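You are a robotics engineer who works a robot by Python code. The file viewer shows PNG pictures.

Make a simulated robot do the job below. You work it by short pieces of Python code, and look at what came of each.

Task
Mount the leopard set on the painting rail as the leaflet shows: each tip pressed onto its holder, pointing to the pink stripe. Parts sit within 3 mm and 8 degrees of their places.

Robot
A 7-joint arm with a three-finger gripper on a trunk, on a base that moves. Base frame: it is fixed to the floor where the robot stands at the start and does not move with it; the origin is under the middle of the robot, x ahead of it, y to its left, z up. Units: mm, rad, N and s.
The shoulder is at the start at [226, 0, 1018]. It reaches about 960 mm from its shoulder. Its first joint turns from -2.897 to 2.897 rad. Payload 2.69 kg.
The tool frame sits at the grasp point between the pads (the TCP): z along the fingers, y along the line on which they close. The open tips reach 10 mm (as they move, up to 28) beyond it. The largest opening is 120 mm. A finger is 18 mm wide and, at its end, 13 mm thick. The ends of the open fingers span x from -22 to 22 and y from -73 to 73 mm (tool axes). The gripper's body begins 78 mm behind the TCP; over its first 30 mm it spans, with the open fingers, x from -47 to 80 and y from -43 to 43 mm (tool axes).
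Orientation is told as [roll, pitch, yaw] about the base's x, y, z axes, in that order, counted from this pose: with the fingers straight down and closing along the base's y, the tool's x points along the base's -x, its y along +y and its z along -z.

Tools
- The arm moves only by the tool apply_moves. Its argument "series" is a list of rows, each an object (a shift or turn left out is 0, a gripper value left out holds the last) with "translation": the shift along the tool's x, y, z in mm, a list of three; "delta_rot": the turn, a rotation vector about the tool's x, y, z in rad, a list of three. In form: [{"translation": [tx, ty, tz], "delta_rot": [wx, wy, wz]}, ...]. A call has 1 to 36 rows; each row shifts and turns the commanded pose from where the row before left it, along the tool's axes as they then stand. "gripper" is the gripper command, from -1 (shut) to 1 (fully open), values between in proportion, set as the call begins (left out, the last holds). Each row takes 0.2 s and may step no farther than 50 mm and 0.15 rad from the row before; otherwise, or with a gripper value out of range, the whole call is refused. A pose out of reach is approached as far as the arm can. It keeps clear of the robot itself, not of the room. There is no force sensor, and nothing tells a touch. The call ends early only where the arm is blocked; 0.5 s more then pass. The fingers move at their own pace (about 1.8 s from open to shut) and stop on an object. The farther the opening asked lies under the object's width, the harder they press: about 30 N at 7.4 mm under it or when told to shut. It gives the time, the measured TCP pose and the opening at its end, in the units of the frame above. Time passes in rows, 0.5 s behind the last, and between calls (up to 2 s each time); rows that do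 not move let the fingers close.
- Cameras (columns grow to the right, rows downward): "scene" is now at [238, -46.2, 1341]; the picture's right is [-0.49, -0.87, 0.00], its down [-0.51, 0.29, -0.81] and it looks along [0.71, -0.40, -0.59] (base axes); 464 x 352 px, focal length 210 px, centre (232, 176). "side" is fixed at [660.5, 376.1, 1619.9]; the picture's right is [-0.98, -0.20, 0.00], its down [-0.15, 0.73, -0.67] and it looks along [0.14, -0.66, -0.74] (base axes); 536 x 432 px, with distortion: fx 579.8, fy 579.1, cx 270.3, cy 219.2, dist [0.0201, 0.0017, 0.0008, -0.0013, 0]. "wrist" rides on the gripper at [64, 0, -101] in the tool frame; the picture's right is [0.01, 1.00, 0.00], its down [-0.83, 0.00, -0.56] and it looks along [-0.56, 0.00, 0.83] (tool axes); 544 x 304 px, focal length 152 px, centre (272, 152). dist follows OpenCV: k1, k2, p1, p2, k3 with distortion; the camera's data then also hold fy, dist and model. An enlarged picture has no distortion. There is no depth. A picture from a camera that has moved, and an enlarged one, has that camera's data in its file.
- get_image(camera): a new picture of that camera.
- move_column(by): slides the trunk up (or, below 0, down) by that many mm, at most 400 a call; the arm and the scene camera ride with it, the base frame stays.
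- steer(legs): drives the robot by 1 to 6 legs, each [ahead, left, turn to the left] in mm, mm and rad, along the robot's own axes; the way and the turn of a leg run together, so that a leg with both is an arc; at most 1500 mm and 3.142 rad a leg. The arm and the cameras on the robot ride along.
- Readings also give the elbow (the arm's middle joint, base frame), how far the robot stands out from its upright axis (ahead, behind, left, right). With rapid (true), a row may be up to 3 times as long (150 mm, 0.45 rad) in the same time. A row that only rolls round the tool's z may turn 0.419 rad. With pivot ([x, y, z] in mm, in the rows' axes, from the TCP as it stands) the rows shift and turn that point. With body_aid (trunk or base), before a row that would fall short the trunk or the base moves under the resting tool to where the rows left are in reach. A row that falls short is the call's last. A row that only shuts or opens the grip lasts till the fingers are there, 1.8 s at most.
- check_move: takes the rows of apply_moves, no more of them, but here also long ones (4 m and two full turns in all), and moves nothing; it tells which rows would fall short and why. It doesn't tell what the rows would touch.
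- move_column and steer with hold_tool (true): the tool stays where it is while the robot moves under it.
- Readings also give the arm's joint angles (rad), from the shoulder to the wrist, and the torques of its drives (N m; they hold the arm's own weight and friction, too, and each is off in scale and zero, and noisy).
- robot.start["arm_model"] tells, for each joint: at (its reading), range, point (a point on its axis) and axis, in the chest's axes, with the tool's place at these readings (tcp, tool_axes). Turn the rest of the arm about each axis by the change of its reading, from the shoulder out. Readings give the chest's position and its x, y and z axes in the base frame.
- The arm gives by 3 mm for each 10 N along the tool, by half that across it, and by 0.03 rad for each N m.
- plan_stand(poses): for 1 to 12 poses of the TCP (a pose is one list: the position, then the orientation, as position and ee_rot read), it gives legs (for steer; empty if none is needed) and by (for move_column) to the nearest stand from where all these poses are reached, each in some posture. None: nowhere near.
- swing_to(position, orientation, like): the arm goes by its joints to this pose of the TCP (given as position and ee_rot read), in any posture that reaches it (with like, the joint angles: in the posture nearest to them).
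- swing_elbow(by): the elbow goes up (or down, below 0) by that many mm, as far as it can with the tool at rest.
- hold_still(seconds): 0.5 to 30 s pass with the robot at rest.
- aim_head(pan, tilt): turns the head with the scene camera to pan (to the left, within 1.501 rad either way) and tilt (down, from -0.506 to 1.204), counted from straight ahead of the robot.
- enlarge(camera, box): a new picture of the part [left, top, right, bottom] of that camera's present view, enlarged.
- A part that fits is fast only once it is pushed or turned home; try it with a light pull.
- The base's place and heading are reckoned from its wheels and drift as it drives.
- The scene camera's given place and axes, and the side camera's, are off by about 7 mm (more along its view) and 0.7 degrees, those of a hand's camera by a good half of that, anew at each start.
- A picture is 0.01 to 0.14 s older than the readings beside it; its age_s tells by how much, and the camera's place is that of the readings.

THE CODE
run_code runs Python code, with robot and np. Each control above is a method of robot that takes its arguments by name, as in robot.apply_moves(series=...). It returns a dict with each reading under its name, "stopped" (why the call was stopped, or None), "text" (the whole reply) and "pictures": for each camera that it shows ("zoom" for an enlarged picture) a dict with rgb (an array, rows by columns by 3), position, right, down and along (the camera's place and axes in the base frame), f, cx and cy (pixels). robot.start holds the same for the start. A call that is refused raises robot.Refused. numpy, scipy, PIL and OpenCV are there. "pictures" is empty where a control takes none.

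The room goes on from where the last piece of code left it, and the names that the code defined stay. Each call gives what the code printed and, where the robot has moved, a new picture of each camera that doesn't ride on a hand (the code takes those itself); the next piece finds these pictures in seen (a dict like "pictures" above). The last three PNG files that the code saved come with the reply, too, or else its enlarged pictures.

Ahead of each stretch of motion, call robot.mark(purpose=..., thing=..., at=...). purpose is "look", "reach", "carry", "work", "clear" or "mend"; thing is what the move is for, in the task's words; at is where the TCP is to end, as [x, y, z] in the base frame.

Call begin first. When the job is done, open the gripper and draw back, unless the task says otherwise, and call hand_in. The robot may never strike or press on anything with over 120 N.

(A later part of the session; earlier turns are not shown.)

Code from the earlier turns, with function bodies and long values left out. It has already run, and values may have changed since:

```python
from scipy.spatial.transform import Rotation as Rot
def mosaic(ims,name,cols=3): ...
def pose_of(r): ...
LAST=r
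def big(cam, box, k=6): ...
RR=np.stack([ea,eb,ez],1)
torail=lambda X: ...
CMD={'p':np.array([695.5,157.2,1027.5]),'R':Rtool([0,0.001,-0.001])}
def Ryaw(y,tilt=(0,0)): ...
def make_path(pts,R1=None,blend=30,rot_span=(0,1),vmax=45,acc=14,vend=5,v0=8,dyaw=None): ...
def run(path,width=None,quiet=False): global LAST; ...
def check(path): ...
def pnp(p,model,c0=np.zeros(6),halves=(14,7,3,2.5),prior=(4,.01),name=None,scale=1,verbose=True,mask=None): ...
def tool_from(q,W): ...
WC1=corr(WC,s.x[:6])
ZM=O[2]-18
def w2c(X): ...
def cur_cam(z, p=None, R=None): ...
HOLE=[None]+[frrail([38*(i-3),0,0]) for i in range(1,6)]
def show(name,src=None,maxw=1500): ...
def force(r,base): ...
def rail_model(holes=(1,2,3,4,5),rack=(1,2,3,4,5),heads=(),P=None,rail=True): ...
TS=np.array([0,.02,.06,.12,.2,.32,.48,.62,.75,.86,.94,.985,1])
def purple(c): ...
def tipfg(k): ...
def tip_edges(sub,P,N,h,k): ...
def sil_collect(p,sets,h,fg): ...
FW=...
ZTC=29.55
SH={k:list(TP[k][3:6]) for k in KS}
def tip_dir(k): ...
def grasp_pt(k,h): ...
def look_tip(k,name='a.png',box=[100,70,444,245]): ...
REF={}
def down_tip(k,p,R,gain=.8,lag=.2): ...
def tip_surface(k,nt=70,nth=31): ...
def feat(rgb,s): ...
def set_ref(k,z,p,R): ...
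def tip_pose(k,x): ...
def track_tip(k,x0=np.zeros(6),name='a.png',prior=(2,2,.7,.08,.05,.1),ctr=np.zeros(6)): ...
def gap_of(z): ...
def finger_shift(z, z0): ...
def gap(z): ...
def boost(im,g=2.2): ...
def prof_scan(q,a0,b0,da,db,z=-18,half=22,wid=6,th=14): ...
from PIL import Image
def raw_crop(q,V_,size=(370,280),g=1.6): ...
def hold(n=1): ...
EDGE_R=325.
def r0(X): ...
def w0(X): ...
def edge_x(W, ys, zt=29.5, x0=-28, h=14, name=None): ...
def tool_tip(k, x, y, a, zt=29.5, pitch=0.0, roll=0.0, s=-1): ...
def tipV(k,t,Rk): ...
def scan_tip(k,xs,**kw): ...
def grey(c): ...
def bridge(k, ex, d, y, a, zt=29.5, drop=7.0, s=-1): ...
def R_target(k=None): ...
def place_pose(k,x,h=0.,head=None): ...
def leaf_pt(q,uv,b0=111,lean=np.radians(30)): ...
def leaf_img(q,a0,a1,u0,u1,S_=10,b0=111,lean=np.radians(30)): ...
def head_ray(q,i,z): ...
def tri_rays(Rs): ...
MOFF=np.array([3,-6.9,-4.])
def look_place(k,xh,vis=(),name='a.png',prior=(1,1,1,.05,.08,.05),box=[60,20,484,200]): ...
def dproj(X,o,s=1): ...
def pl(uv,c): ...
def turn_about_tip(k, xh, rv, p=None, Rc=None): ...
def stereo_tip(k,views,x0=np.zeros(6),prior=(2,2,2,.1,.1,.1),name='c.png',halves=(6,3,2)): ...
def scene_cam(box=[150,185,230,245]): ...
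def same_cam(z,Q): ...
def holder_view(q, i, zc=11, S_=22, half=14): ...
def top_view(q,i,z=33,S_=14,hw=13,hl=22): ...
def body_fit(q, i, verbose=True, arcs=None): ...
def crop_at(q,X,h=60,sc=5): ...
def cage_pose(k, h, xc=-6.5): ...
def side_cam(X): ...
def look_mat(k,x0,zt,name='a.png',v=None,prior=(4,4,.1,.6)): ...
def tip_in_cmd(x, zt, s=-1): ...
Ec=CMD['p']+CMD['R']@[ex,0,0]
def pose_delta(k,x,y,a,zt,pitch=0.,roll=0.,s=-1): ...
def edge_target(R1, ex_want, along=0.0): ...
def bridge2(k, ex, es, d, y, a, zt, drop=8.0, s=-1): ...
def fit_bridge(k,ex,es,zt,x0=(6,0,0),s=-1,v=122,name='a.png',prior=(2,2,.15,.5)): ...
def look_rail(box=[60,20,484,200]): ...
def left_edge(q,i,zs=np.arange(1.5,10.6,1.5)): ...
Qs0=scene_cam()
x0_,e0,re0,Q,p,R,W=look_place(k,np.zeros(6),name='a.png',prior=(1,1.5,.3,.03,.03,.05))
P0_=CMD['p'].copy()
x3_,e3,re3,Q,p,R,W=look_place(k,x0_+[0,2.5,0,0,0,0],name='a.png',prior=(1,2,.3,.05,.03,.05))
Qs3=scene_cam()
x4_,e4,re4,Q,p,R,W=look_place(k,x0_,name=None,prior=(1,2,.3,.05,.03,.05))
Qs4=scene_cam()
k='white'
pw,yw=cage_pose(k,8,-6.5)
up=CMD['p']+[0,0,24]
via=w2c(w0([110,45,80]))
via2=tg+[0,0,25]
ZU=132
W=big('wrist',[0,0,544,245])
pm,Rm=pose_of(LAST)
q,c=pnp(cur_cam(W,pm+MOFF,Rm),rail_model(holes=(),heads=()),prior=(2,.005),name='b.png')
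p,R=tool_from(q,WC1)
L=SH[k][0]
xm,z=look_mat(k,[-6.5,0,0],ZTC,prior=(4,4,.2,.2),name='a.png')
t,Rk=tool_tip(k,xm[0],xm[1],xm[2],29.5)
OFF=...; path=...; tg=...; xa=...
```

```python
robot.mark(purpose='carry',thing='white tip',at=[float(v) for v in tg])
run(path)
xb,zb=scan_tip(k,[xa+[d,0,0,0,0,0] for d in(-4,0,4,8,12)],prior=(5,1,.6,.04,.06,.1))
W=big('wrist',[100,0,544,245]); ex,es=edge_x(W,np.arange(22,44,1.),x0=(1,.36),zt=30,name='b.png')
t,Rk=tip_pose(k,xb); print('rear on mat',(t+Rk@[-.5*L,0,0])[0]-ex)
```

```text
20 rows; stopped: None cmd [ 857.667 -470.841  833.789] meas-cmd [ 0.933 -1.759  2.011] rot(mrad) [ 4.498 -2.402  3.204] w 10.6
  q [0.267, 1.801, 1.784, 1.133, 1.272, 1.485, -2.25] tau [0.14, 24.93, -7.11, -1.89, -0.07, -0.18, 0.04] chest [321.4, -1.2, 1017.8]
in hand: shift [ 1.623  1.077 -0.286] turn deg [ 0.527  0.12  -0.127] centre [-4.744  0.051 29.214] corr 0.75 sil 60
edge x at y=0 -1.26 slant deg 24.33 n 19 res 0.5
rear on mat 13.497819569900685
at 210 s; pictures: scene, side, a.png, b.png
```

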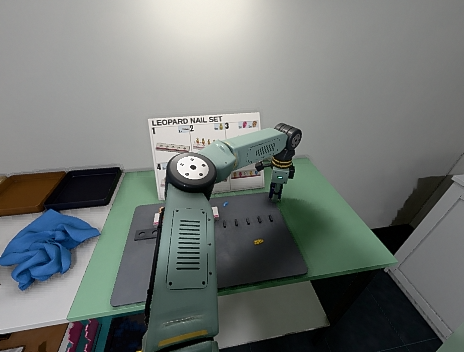

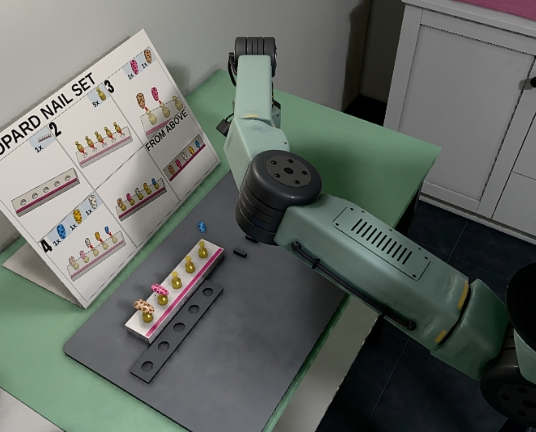

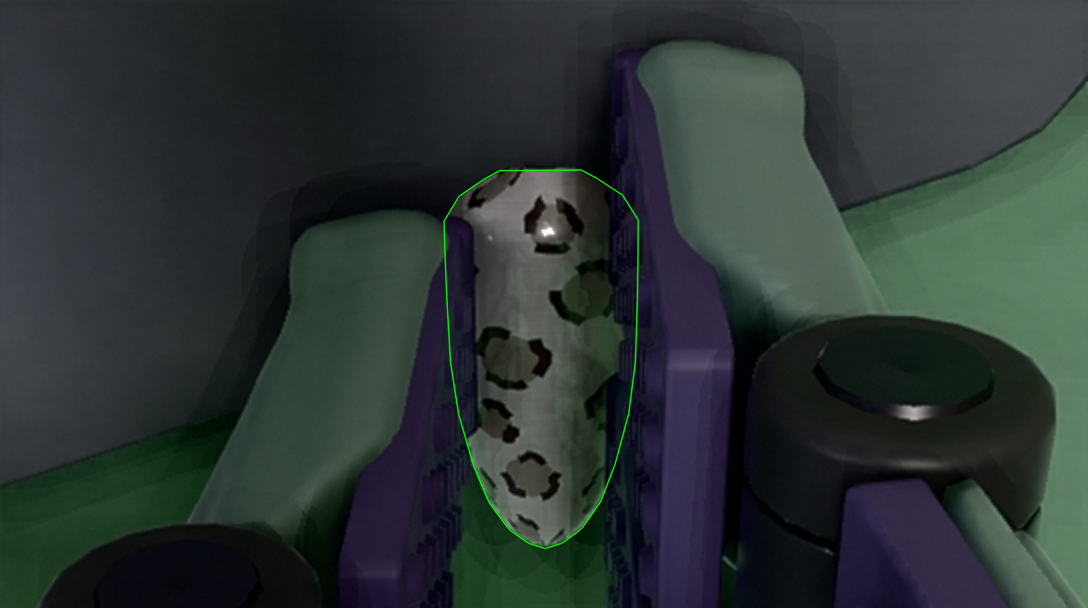

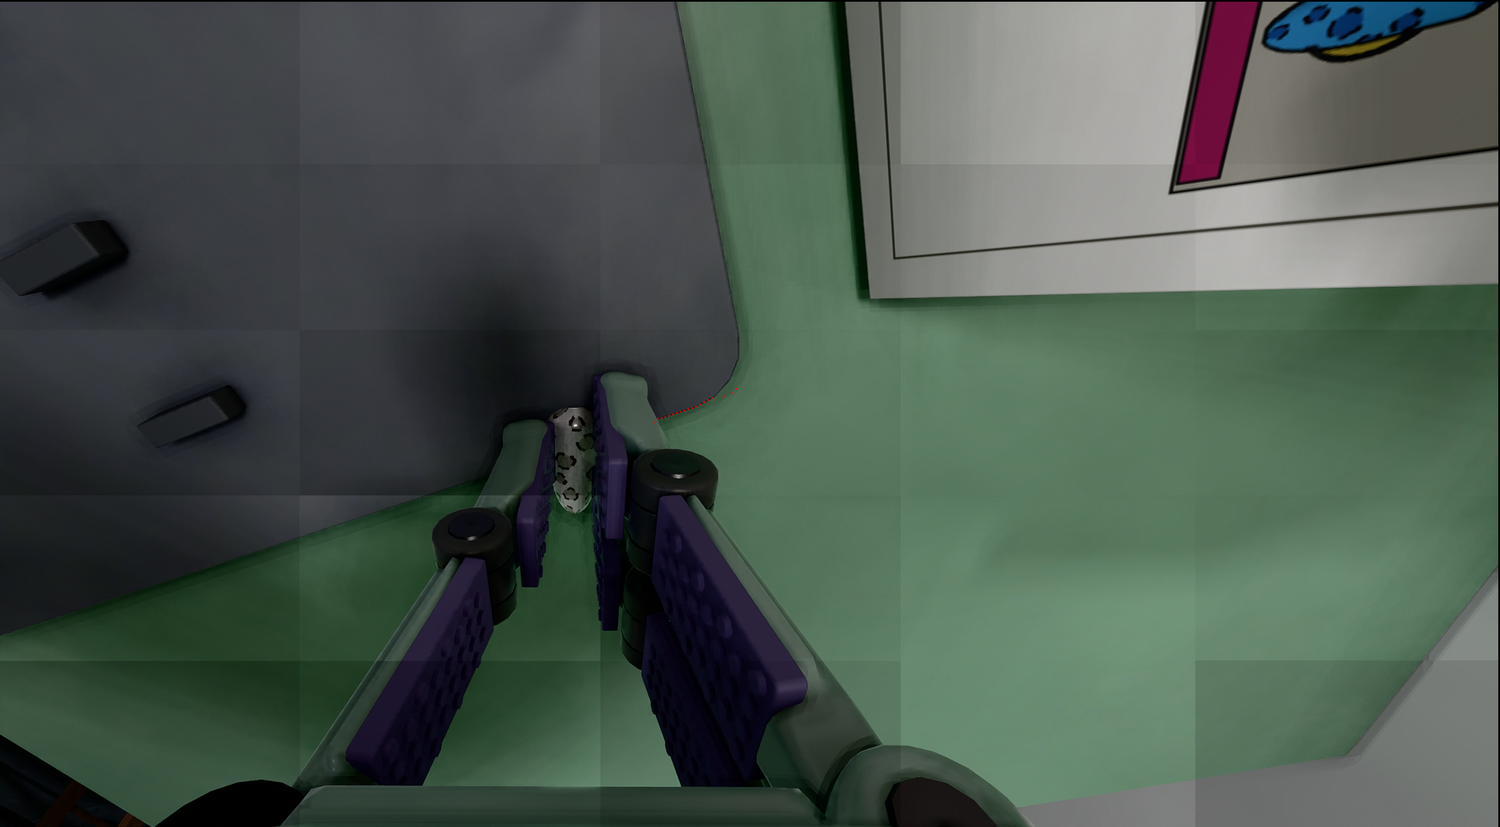

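```python
YS=np.arange(-120,-40,3.)
ex,es=edge_x(W,YS,x0=(1,.36),zt=29.9); d_now=(t+Rk@[-.5*L,0,0])[0]-ex; print('rear on mat',d_now)
run(make_path([CMD['p']+CMD['R']@[-(d_now-5.8),0,0]],vmax=2.5,acc=1,v0=1.5,vend=1),quiet=True)
xb,zb=scan_tip(k,[xb+[d,0,0,0,0,0] for d in(0,3)],prior=(5,1,.6,.04,.1,.1))
W=big('wrist',[100,0,544,245]); ex,es=edge_x(W,YS,x0=(6,.36),zt=29.9)
t,Rk=tip_pose(k,xb); print('rear on mat',(t+Rk@[-.5*L,0,0])[0]-ex)
robot.mark(purpose='reach',thing='white tip',at=[float(v) for v in CMD['p']+CMD['R']@[-(20.8-ex),0,6.5]])
run(hold(1)+make_path([CMD['p']+CMD['R']@[-(20.8-ex),0,-2.7]],vmax=6,acc=2.5,v0=2.5,vend=2),width=21.5,quiet=True)
W=big('wrist',[100,0,544,245]); ex,es=edge_x(W,YS,x0=(21,.36),zt=29.9,name='b.png')
xs,t,Rk,z=fit_bridge(k,ex,es,29.9,x0=(5,0,0),name='c.png')
```

```text
edge x at y=0 0.33 slant deg 21.09 n 27 res 0.08
rear on mat 11.910119447002385
4 rows; stopped: None cmd [ 853.781 -475.556  833.789] meas-cmd [ 1.819 -1.244  2.411] rot(mrad) [ 3.224 -3.95   1.199] w 10.6
in hand: shift [1.537 1.081 0.044] turn deg [ 0.688  0.64  -0.253] centre [-4.83   0.055 29.544] corr 0.75 sil 62
edge x at y=0 6.3 slant deg 21.2 n 27 res 0.07
rear on mat 5.848403445189602
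6 rows; stopped: None cmd [ 844.558 -486.744  836.489] meas-cmd [ 1.142 -2.356  0.111] rot(mrad) [ 3.224 -3.95   1.199] w 21.0
edge x at y=0 22.61 slant deg 21.17 n 27 res 0.09
sil n [153] med [0.32] x [5.147 0.088 0.005 8.612] sd [0.039 0.027 0.003 0.095]
0.12 [array([23.6, -7.3, 28.7]), array([23.8,  7.5, 30.4])]
0.5 [array([11.3, -7.5, 32.6]), array([11.4,  7.2, 34.3])]
0.62 [array([ 7.4, -7.2, 33.9]), array([ 7.5,  6.7, 35.4])]
0.75 [array([ 3.2, -6.3, 35.3]), array([ 3.3,  5.6, 36.6])]
at 213 s; pictures: scene, side, a.png, b.png, c.png
```

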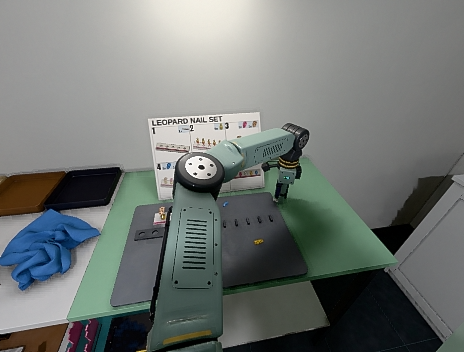

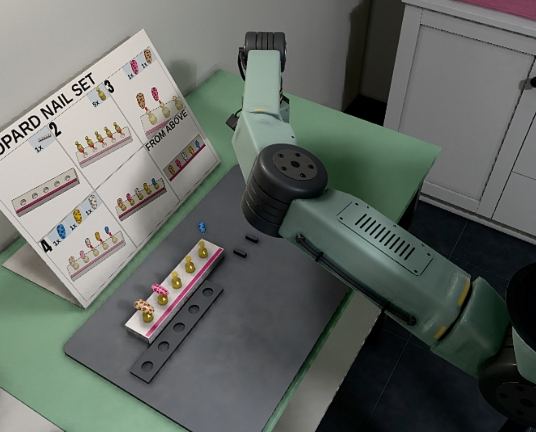

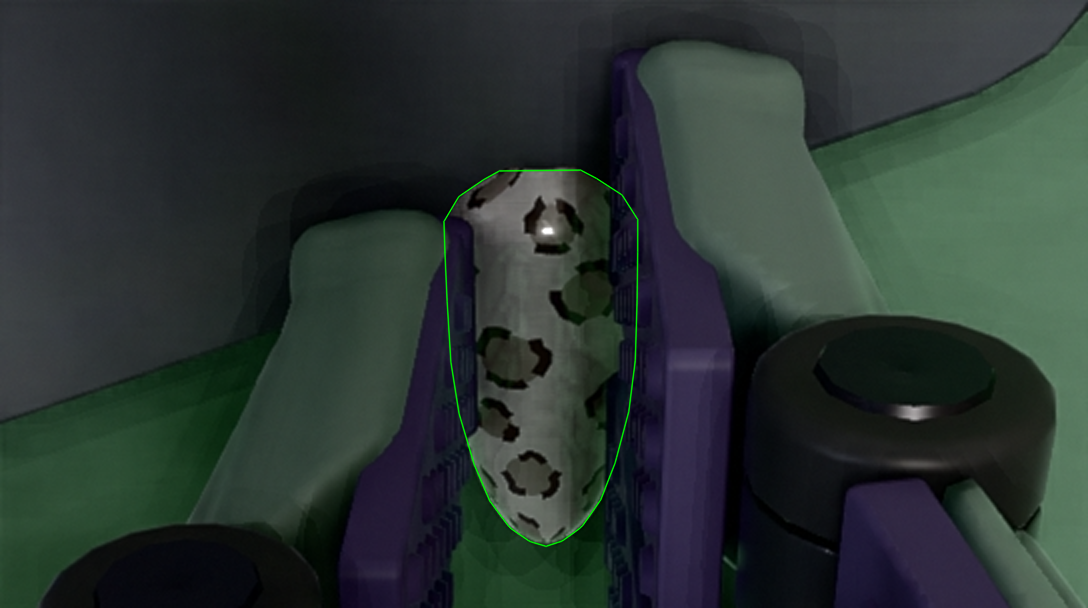

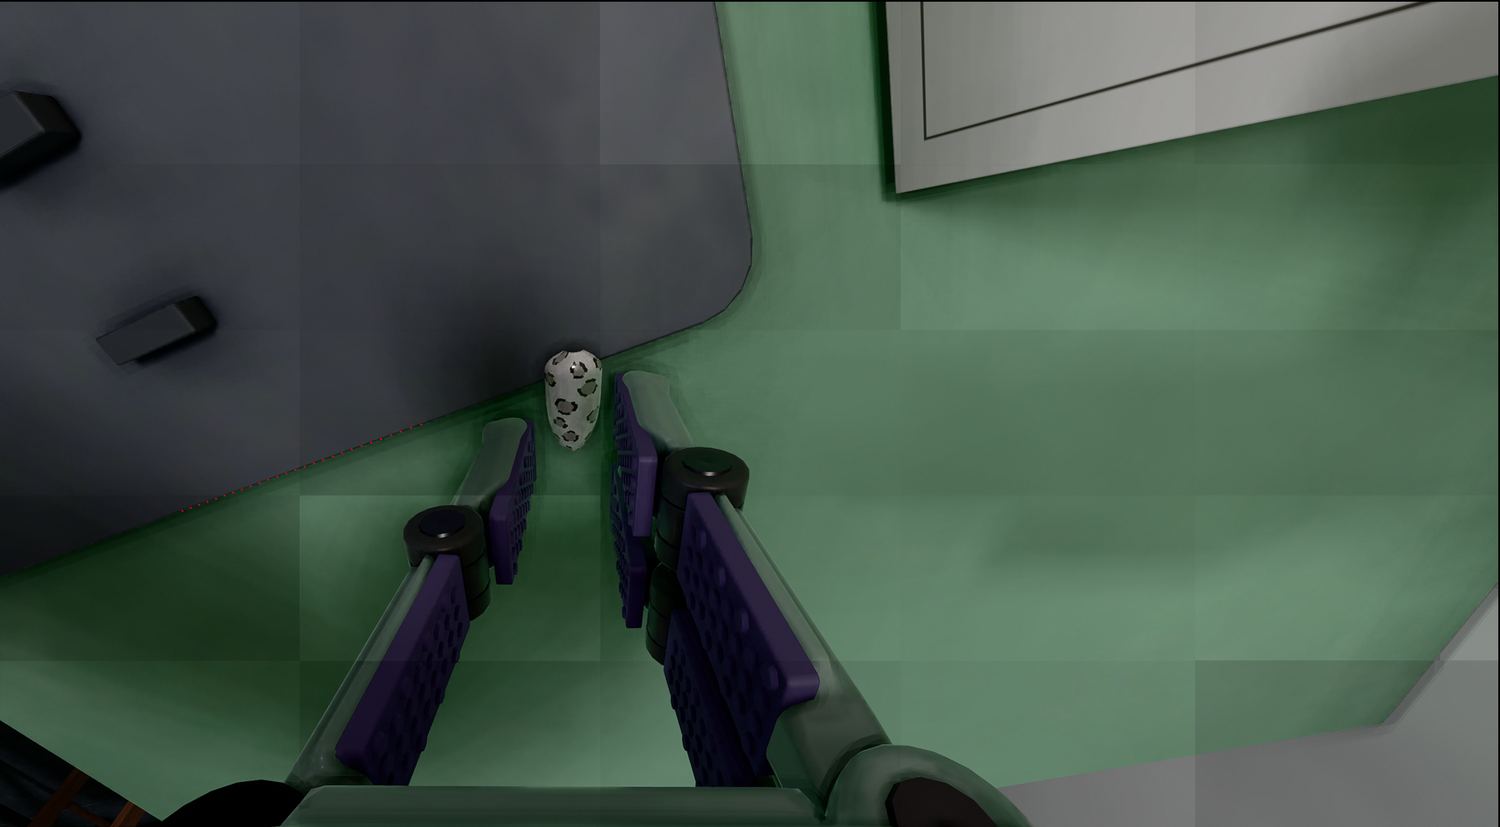

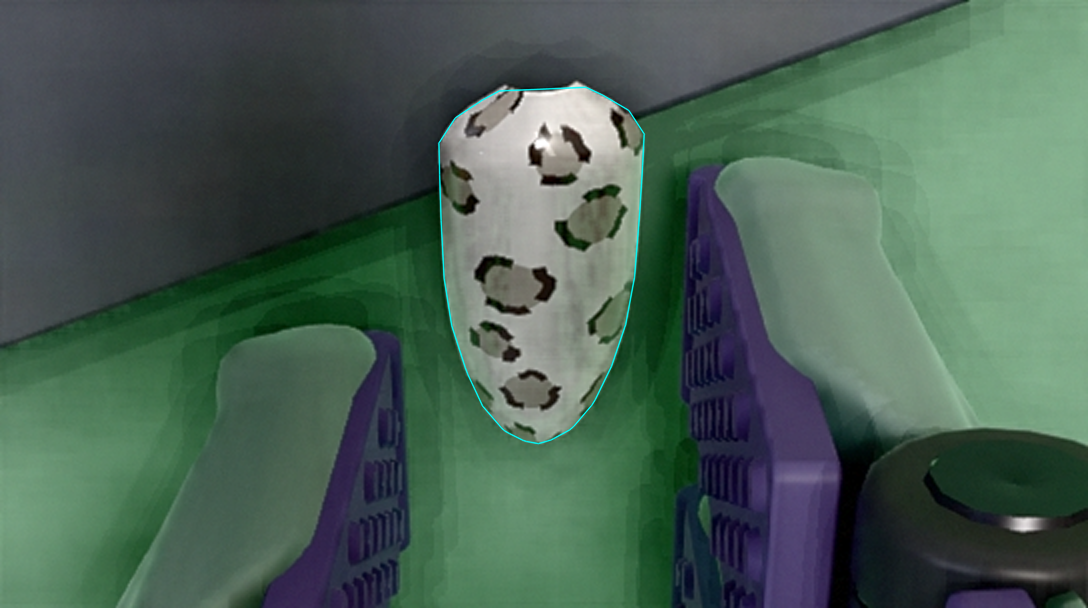

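```python
def down_pinch(k,dx,dy,width,d0):
    global ex,es,ZU
    pb=pose_of(LAST)[0]
    run(make_path([CMD['p']+CMD['R']@[dx,dy,9.2]],vmax=3,acc=1.2,v0=1.5,vend=1),quiet=True); print('dz',pose_of(LAST)[0]-pb)
    W=big('wrist',[100,0,544,245]); ex,es=edge_x(W,YS,x0=(21,es),zt=21.5)
    xs,t,Rk,z=fit_bridge(k,ex,es,21.5,x0=(d0,0,0),name='c.png')
    if abs(t[1])<2.2 and ex+es*(SH[k][1]/2-.4)>22.2 and pose_of(LAST)[0][2]-pb[2]<-6:
        run(hold(1),width=width,quiet=True)
        xs,t,Rk,z=fit_bridge(k,ex,es,21.5,x0=(xs[0],0,0),name='a.png',prior=(2,2,.15,.15)); ZU=122; REF[k]=dict(z=z,t=t,R=Rk); return True
    print('NOT PINCHED'); return False
ok=down_pinch(k,1.9,0,11.8,5.1)
```

```text
5 rows; stopped: None cmd [ 845.767 -485.278  827.289] meas-cmd [ 1.733 -1.322 -0.289] rot(mrad) [ 1.68  -2.679  1.2  ] w 21.0
dz [ 1.8  2.5 -9.6]
edge x at y=0 19.15 slant deg 21.22 n 27 res 0.06
sil n [143] med [0.55] x [5.052 0.483 0.005 8.355] sd [0.04  0.032 0.003 0.088]
0.12 [array([20.2, -6.9, 20.4]), array([20.4,  7.9, 22. ])]
0.5 [array([ 7.8, -7.1, 24.1]), array([ 8. ,  7.6, 25.7])]
0.62 [array([ 3.9, -6.8, 25.4]), array([ 4.1,  7.1, 26.9])]
0.75 [array([-0.3, -5.9, 26.7]), array([-0.1,  6. , 28.1])]
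NOT PINCHED
at 214 s; pictures: scene, side, c.png
```

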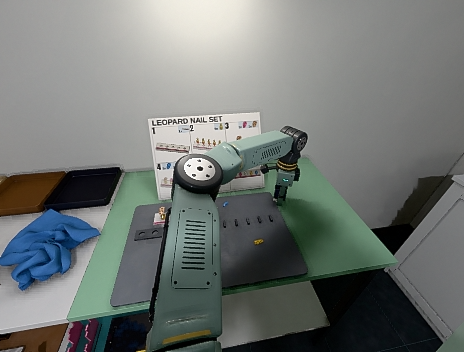

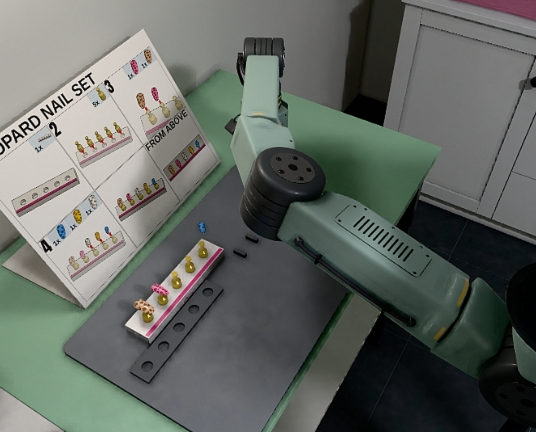

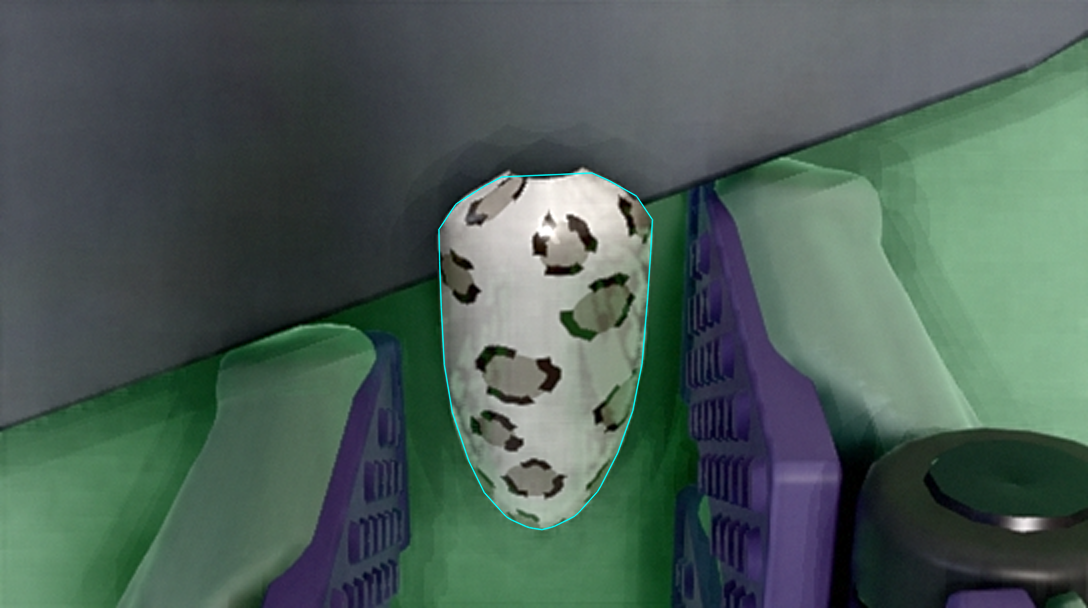

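```python
import inspect
print(SH,TS,FW)
W=big('wrist',[100,0,544,245]); ex,es=edge_x(W,YS,x0=(20,es),zt=21.5)
xs,t,Rk,z=fit_bridge(k,ex,es,21.5,x0=(5,0,0),name='c.png'); print(xs,t)
Image.fromarray(boost(W['rgb'],1.4)).save('b.png'); show('b.png')
```

```text
{'tan': [np.float64(36.01560820380557), np.float64(17.30613576316325), 4.6], 'blue': [np.float64(27.934309186481283), np.float64(12.218188037606268), 4.6], 'white': [np.float64(33.96270023264941), 15.0, 4.6], 'yellow': [np.float64(32.04432614163812), np.float64(13.93435395155952), 4.6], 'pink': [np.float64(32.02094184590379), 14.0, 4.6]} [0.    0.02  0.06  0.12  0.2   0.32  0.48  0.62  0.75  0.86  0.94  0.985 1.   ] [0.409 0.57  0.83  0.993 0.998 1.    0.991 0.929 0.8   0.64  0.433 0.222 0.02 ]
edge x at y=0 19.15 slant deg 21.21 n 27 res 0.06
sil n [146] med [0.53] x [5.049 0.49  0.006 8.328] sd [0.04  0.032 0.003 0.091]
0.12 [array([20.2, -6.9, 20.4]), array([20.3,  7.9, 22. ])]
0.5 [array([ 7.8, -7.1, 24.1]), array([ 8. ,  7.6, 25.7])]
0.62 [array([ 3.9, -6.8, 25.4]), array([ 4.1,  7.1, 26.9])]
0.75 [array([-0.3, -5.9, 26.7]), array([-0.2,  6. , 28. ])]
[5.049 0.49  0.006 8.328] [ 7.911  0.226 24.937]
at 214 s; pictures: c.png, b.png
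```

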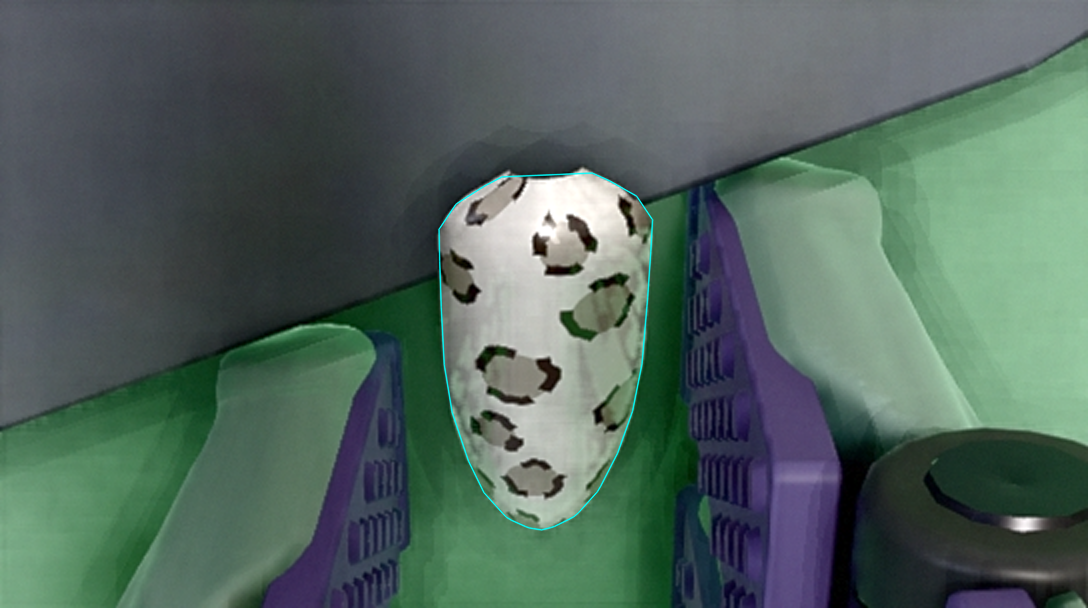

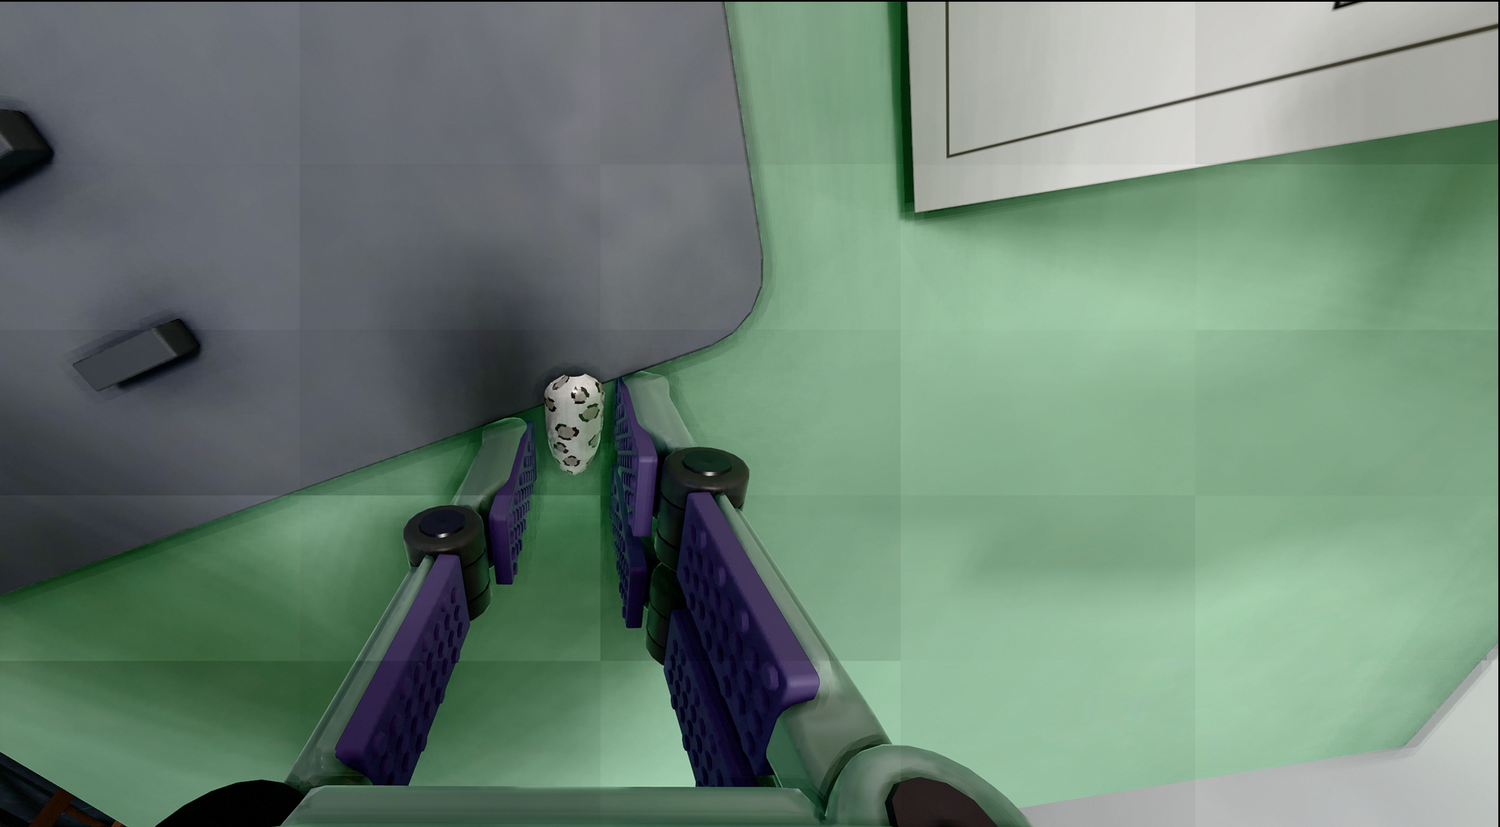

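```python
tg=CMD['p']+CMD['R']@[-1.1,0,0]
robot.mark(purpose='reach',thing='white tip',at=[float(v) for v in tg])
run([(tg,CMD['R'].copy())],quiet=True)
W=big('wrist',[100,0,544,245]); ex,es=edge_x(W,YS,x0=(20,es),zt=21.5)
xs,t,Rk,z=fit_bridge(k,ex,es,21.5,x0=(5,0,0),name='c.png'); print(xs,t, ex+es*7.1)
if ex+es*7.1>22.15:
    run(hold(1),width=11.8,quiet=True)
    xs,t,Rk,z=fit_bridge(k,ex,es,21.5,x0=(xs[0],0,0),name='a.png',prior=(2,2,.15,.15)); ZU=122; REF[k]=dict(z=z,t=t,R=Rk); print('pinched',xs,t)
```

```text
1 rows; stopped: None cmd [ 845.067 -486.126  827.289] meas-cmd [ 0.533 -0.774  1.311] rot(mrad) [ 1.68  -2.679  1.2  ] w 21.0
edge x at y=0 20.12 slant deg 21.23 n 27 res 0.06
sil n [145] med [0.5] x [5.083 0.243 0.003 8.31 ] sd [0.036 0.03  0.003 0.09 ]
0.12 [array([21.1, -7.1, 20.4]), array([21.3,  7.7, 22. ])]
0.5 [array([ 8.7, -7.3, 24.1]), array([ 8.9,  7.3, 25.7])]
0.62 [array([ 4.8, -7. , 25.3]), array([ 5. ,  6.9, 26.8])]
0.75 [array([ 0.6, -6.1, 26.7]), array([ 0.8,  5.8, 28. ])]
[5.083 0.243 0.003 8.31 ] [ 8.813  0.017 24.924] 22.74733499128641
1 rows; stopped: None cmd [ 845.067 -486.126  827.289] meas-cmd [ 0.433 -0.874  1.311] rot(mrad) [ 3.224 -3.95   1.199] w 15.0
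sil n [103] med [0.46] x [ 5.16  -0.118 -0.003  8.184] sd [0.035 0.035 0.003 0.075]
0.12 [array([21. , -7.5, 20.4]), array([21.2,  7.3, 22. ])]
0.5 [array([ 8.6, -7.6, 24.1]), array([ 8.9,  7.1, 25.6])]
0.62 [array([ 4.7, -7.2, 25.3]), array([ 5. ,  6.6, 26.7])]
0.75 [array([ 0.5, -6.3, 26.6]), array([ 0.7,  5.6, 27.9])]
pinched [ 5.16  -0.118 -0.003  8.184] [ 8.739 -0.26  24.859]
at 216 s; pictures: scene, side, c.png, a.png
```

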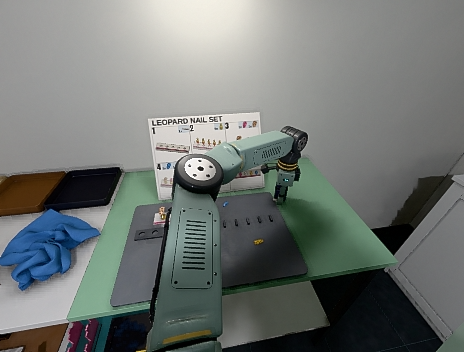

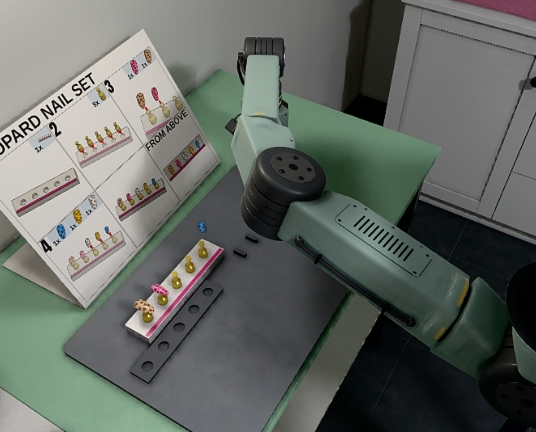

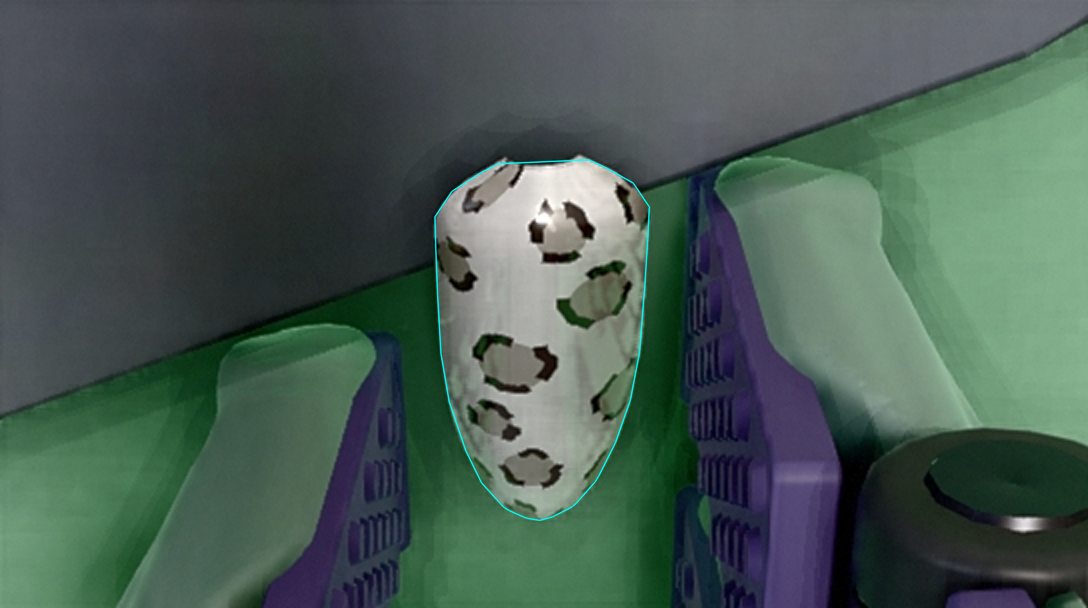

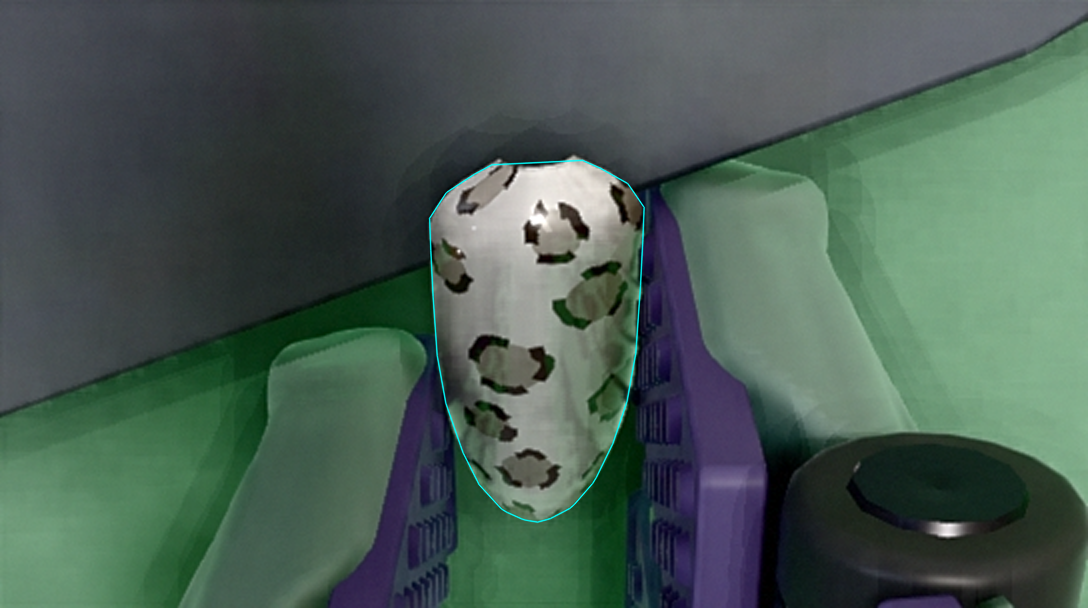

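```python
xh=np.zeros(6); OFF=np.array([4,-9.2,-3.6])
pt,Rt=place_pose(k,xh,8); tg=w2c(pt)
print(pt,tg,torail(pt),Rot.from_matrix(Rt).as_euler('xyz',degrees=True), torail(CMD['p']+OFF))
up=CMD['p']+[0,0,45]
mid=.5*(CMD['p']+tg); mid[2]=tg[2]+45
via2=tg+[0,0,24]
path=make_path([up,mid,via2,tg],R1=Rt,blend=[25,60,18],rot_span=(.1,.85),vmax=40,acc=8,v0=3,vend=3)
for p,R in path: print(torail(p+OFF+R@REF[k]['t']).round(1))
print(check(path))
```

```text
[ 927.868 -153.592  886.24 ] [ 923.868 -144.392  889.84 ] [-2.493 -1.312 65.201] [173.703  16.488 -20.522] [345.997  38.006   2.65 ]
[337.7  40.8 -19.4]
[337.7  40.8  -9. ]
[336.3  40.6   8.9]
[321.2  39.   28.1]
[291.4  35.9  39.5]
[261.3  32.7  50.5]
[235.3  29.9  60. ]
[211.   27.   68.6]
[186.7  24.   74.7]
[161.6  20.8  78.1]
[134.9  17.2  78.6]
[105.3  13.1  75.8]
[70.2  8.4 71.5]
[38.1  4.3 67.6]
[13.   1.5 64.2]
[ 0.9  0.1 52.2]
[ 0.   0.  41.8]
[ 0.  0. 39.]
every row is in reach
at 216 s; pictures: scene, side
```

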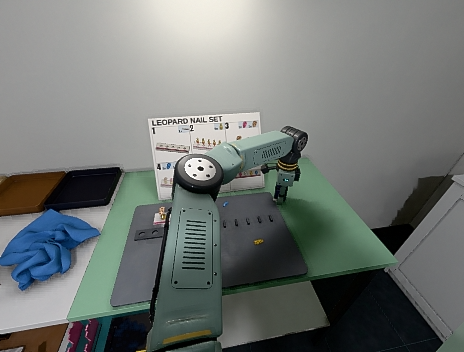

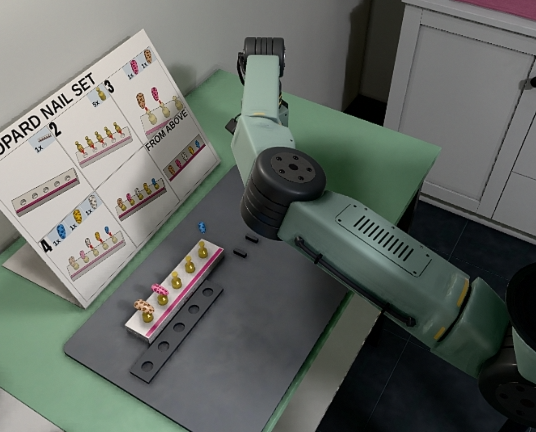

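```python
robot.mark(purpose='carry',thing='white tip',at=[float(v) for v in tg])
run(path); T0=np.array(LAST['joint torques'])
xh,e,re,Q,p,R,W=look_place(k,xh,name='a.png'); print(xh)
Image.fromarray(boost(W['rgb'],1.3)).save('b.png'); show('b.png')
```

```text
18 rows; stopped: None cmd [ 923.868 -144.392  889.84 ] meas-cmd [ 0.232 -0.908  0.36 ] rot(mrad) [-0.745  3.737 -2.814] w 15.0
  q [-0.459, 1.798, 1.593, 1.381, 1.091, 1.773, -0.607] tau [-0.46, 23.7, -8.42, -0.93, -0.35, 0.33, -0.01] chest [322.6, -1.6, 1018.5]
pnp n 219 inl 213 med 0.25 c [0.677 1.045 1.083] [-3.466 -4.88  -3.011] sd [0.289 0.486 0.156] [1.781 1.76  1.005]
tool [ 928.23 -151.16  886.77] minus cmd [ 4.37 -6.77 -3.07] minus meas [ 4.13 -5.86 -3.43]
in hand: shift [ 0.059  0.025 -0.104] turn deg [-0.277 -0.035 -0.039] centre [ 8.798 -0.235 24.755] corr 0.81 sil 39
>> tip minus seat (a,b,z) [-2.3  -0.33  8.63] rot err deg [ 0.1  -0.46 -0.22]
[ 0.059  0.025 -0.104 -0.005 -0.001 -0.001]
at 220 s; pictures: scene, side, a.png, b.png
```

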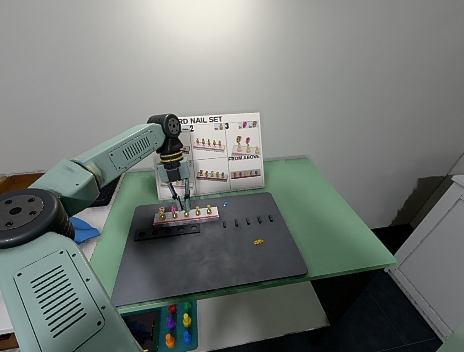

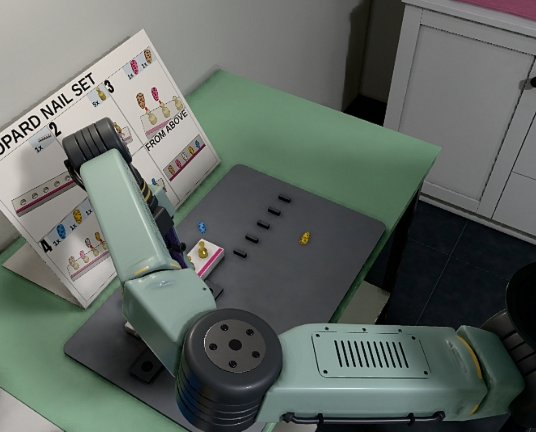

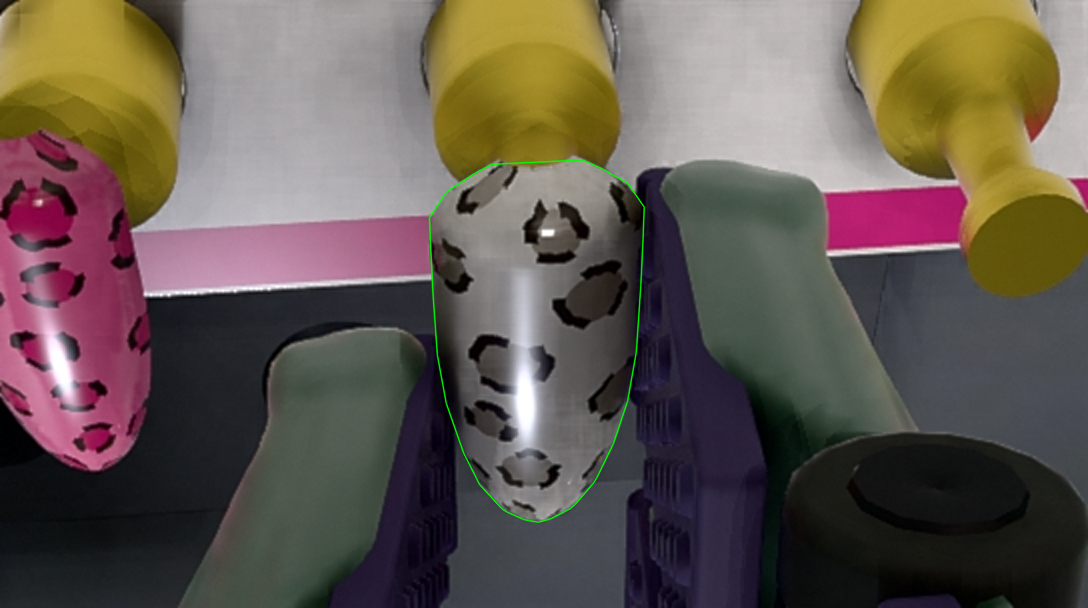

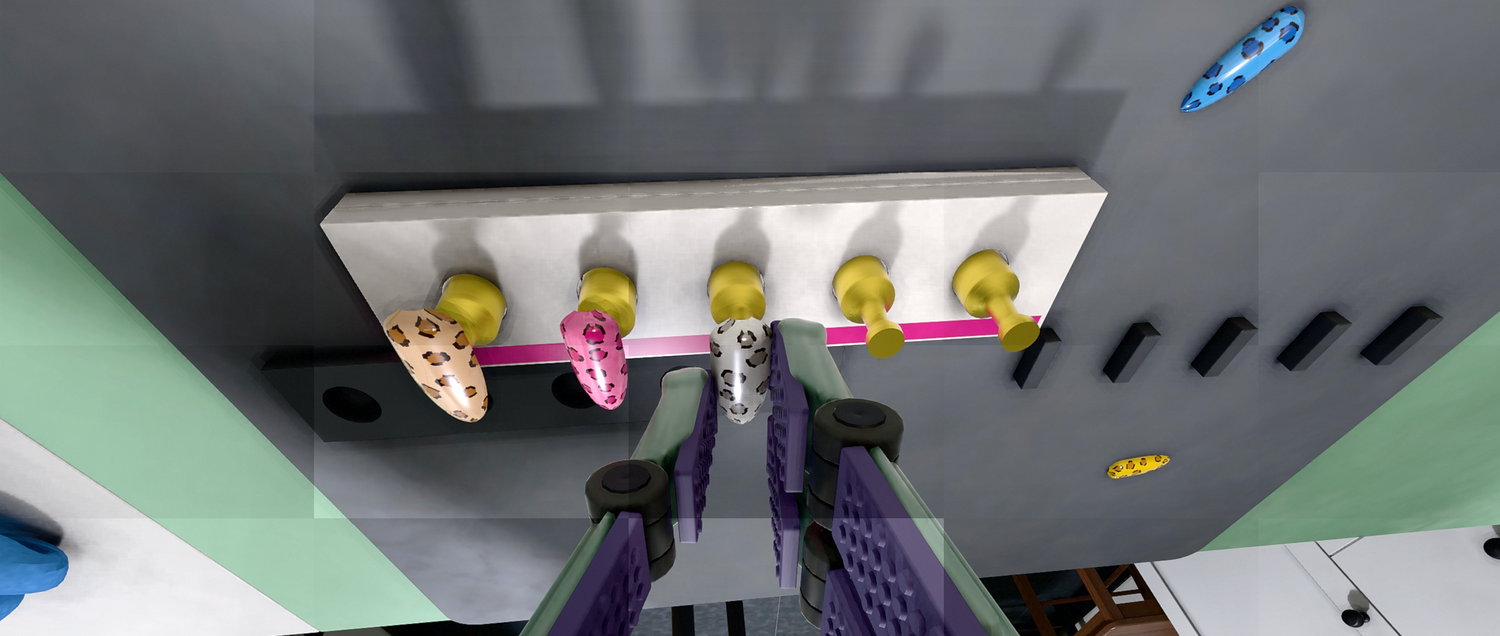

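```python
S0=scene_cam(); L0=left_edge(S0,3); print(L0.round(2), L0.mean(1).round(2))
d=RR@np.array([1.5,0,-7.0])
tg=CMD['p']+d
robot.mark(purpose='carry',thing='white tip',at=[float(v) for v in tg])
run(make_path([tg],vmax=3,acc=1,v0=2,vend=1.2),width=9.0); T0=np.array(LAST['joint torques'])
xh,e,re,Q,p,R,W=look_place(k,xh,name='a.png'); print(xh)
S1=scene_cam(); mosaic([crop_at(S1,HOLE[3]+[0,0,20])],'b.png',1)
```

```text
pnp n 428 inl 426 med 0.08 c [1.047 3.941 0.377] [-4.432  1.629 -4.964] sd [0.814 1.165 0.898] [1.285 1.593 1.077]
[[-7.98  7.14]
 [-7.96  7.16]
 [-8.    7.12]
 [-7.88  7.  ]
 [-7.9   7.02]
 [-8.    7.12]
 [-7.94  7.18]] [-0.42 -0.4  -0.44 -0.44 -0.44 -0.44 -0.38]
4 rows; stopped: None cmd [ 923.369 -145.807  882.84 ] meas-cmd [ 1.231 -1.993  0.16 ] rot(mrad) [-0.745  3.737 -2.814] w 14.4
  q [-0.456, 1.789, 1.602, 1.384, 1.098, 1.761, -0.611] tau [-0.23, 23.53, -8.39, -0.69, -0.4, 0.34, 0.06] chest [322.6, -1.6, 1018.5]
pnp n 211 inl 202 med 0.31 c [-0.551  1.081  1.123] [-3.594 -7.036 -3.011] sd [0.255 0.483 0.139] [1.811 1.595 1.048]
tool [ 927.67 -153.64  879.42] minus cmd [ 4.31 -7.83 -3.42] minus meas [ 3.07 -5.84 -3.58]
in hand: shift [-0.034  0.039  0.022] turn deg [-0.437 -0.179 -0.104] centre [ 8.705 -0.221 24.881] corr 0.82 sil 38
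>> tip minus seat (a,b,z) [ 0.23 -0.1   1.18] rot err deg [ 0.06 -0.56 -0.13]
[-0.034  0.039  0.022 -0.008 -0.003 -0.002]
pnp n 424 inl 422 med 0.09 c [0.88  3.833 0.258] [-4.225  1.338 -4.791] sd [0.828 1.166 0.913] [1.291 1.621 1.077]
at 221 s; pictures: scene, side, a.png, b.png
```

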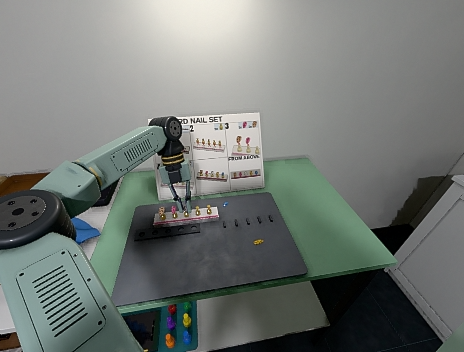

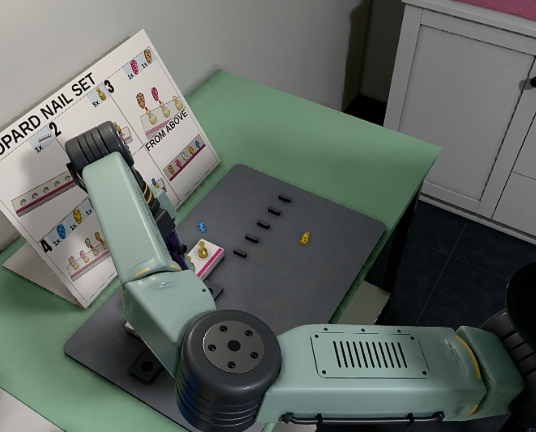

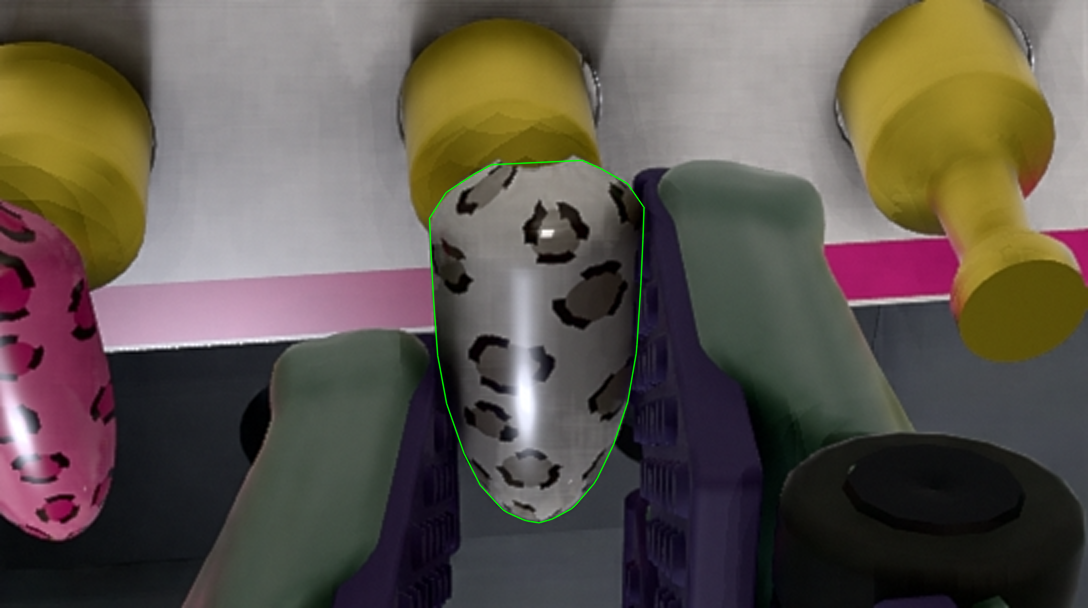

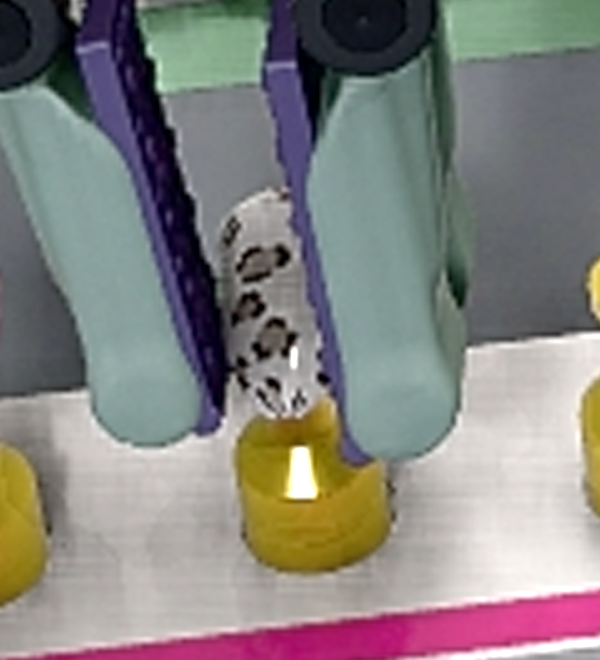

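```python
p0=CMD['p'].copy()
m1=p0+RR@np.array([-0.4,-0.1,-1.2]); tg=m1+[0,0,-6.6]
robot.mark(purpose='work',thing='white tip',at=[float(v) for v in tg])
path=[(m1,CMD['R'].copy())]+[(m1+[0,0,-dz],CMD['R'].copy()) for dz in (1.3,2.7,4.1,5.4,6.6,6.6)]
run(path); print('F',force(LAST,T0).round(1))
xh,e,re,Q,p,R,W=look_place(k,xh,name='a.png'); print(xh)
S1=scene_cam(); mosaic([crop_at(S1,HOLE[3]+[0,0,20])],'b.png',1); print(left_edge(S1,3).mean(1).round(2))
```

```text
7 rows; stopped: None cmd [ 923.407 -145.396  875.04 ] meas-cmd [-0.407 -3.004  7.16 ] rot(mrad) [-1.449  1.867 -3.816] w 14.4
  q [-0.456, 1.784, 1.602, 1.388, 1.101, 1.756, -0.611] tau [-0.23, 18.79, -5.44, -0.27, 0.23, -0.33, -0.01] chest [320.6, -0.2, 1019.4]
F [  0.4  -0.7 -10.2]
pnp n 210 inl 201 med 0.34 c [0.292 1.047 0.162] [-3.977 -7.38  -3.406] sd [0.248 0.477 0.135] [1.808 1.559 1.041]
tool [ 926.96 -154.27  877.62] minus cmd [ 3.55 -8.87  2.58] minus meas [ 3.96 -5.87 -4.58]
in hand: shift [-0.183  0.215  0.058] turn deg [ 0.08  -0.228 -1.46 ] centre [ 8.556 -0.045 24.917] corr 0.82 sil 43
>> tip minus seat (a,b,z) [ 1.25 -0.66 -0.58] rot err deg [0.02 0.3  0.93]
[-0.183  0.215  0.058  0.001 -0.004 -0.025]
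pnp n 425 inl 425 med 0.08 c [0.99  3.847 0.321] [-4.286  1.511 -4.941] sd [0.813 1.162 0.904] [1.283 1.594 1.071]
[-0.18 -0.15 -1.45 -2.02 -2.15 -2.07 -1.96]
at 222 s; pictures: scene, side, a.png, b.png
```

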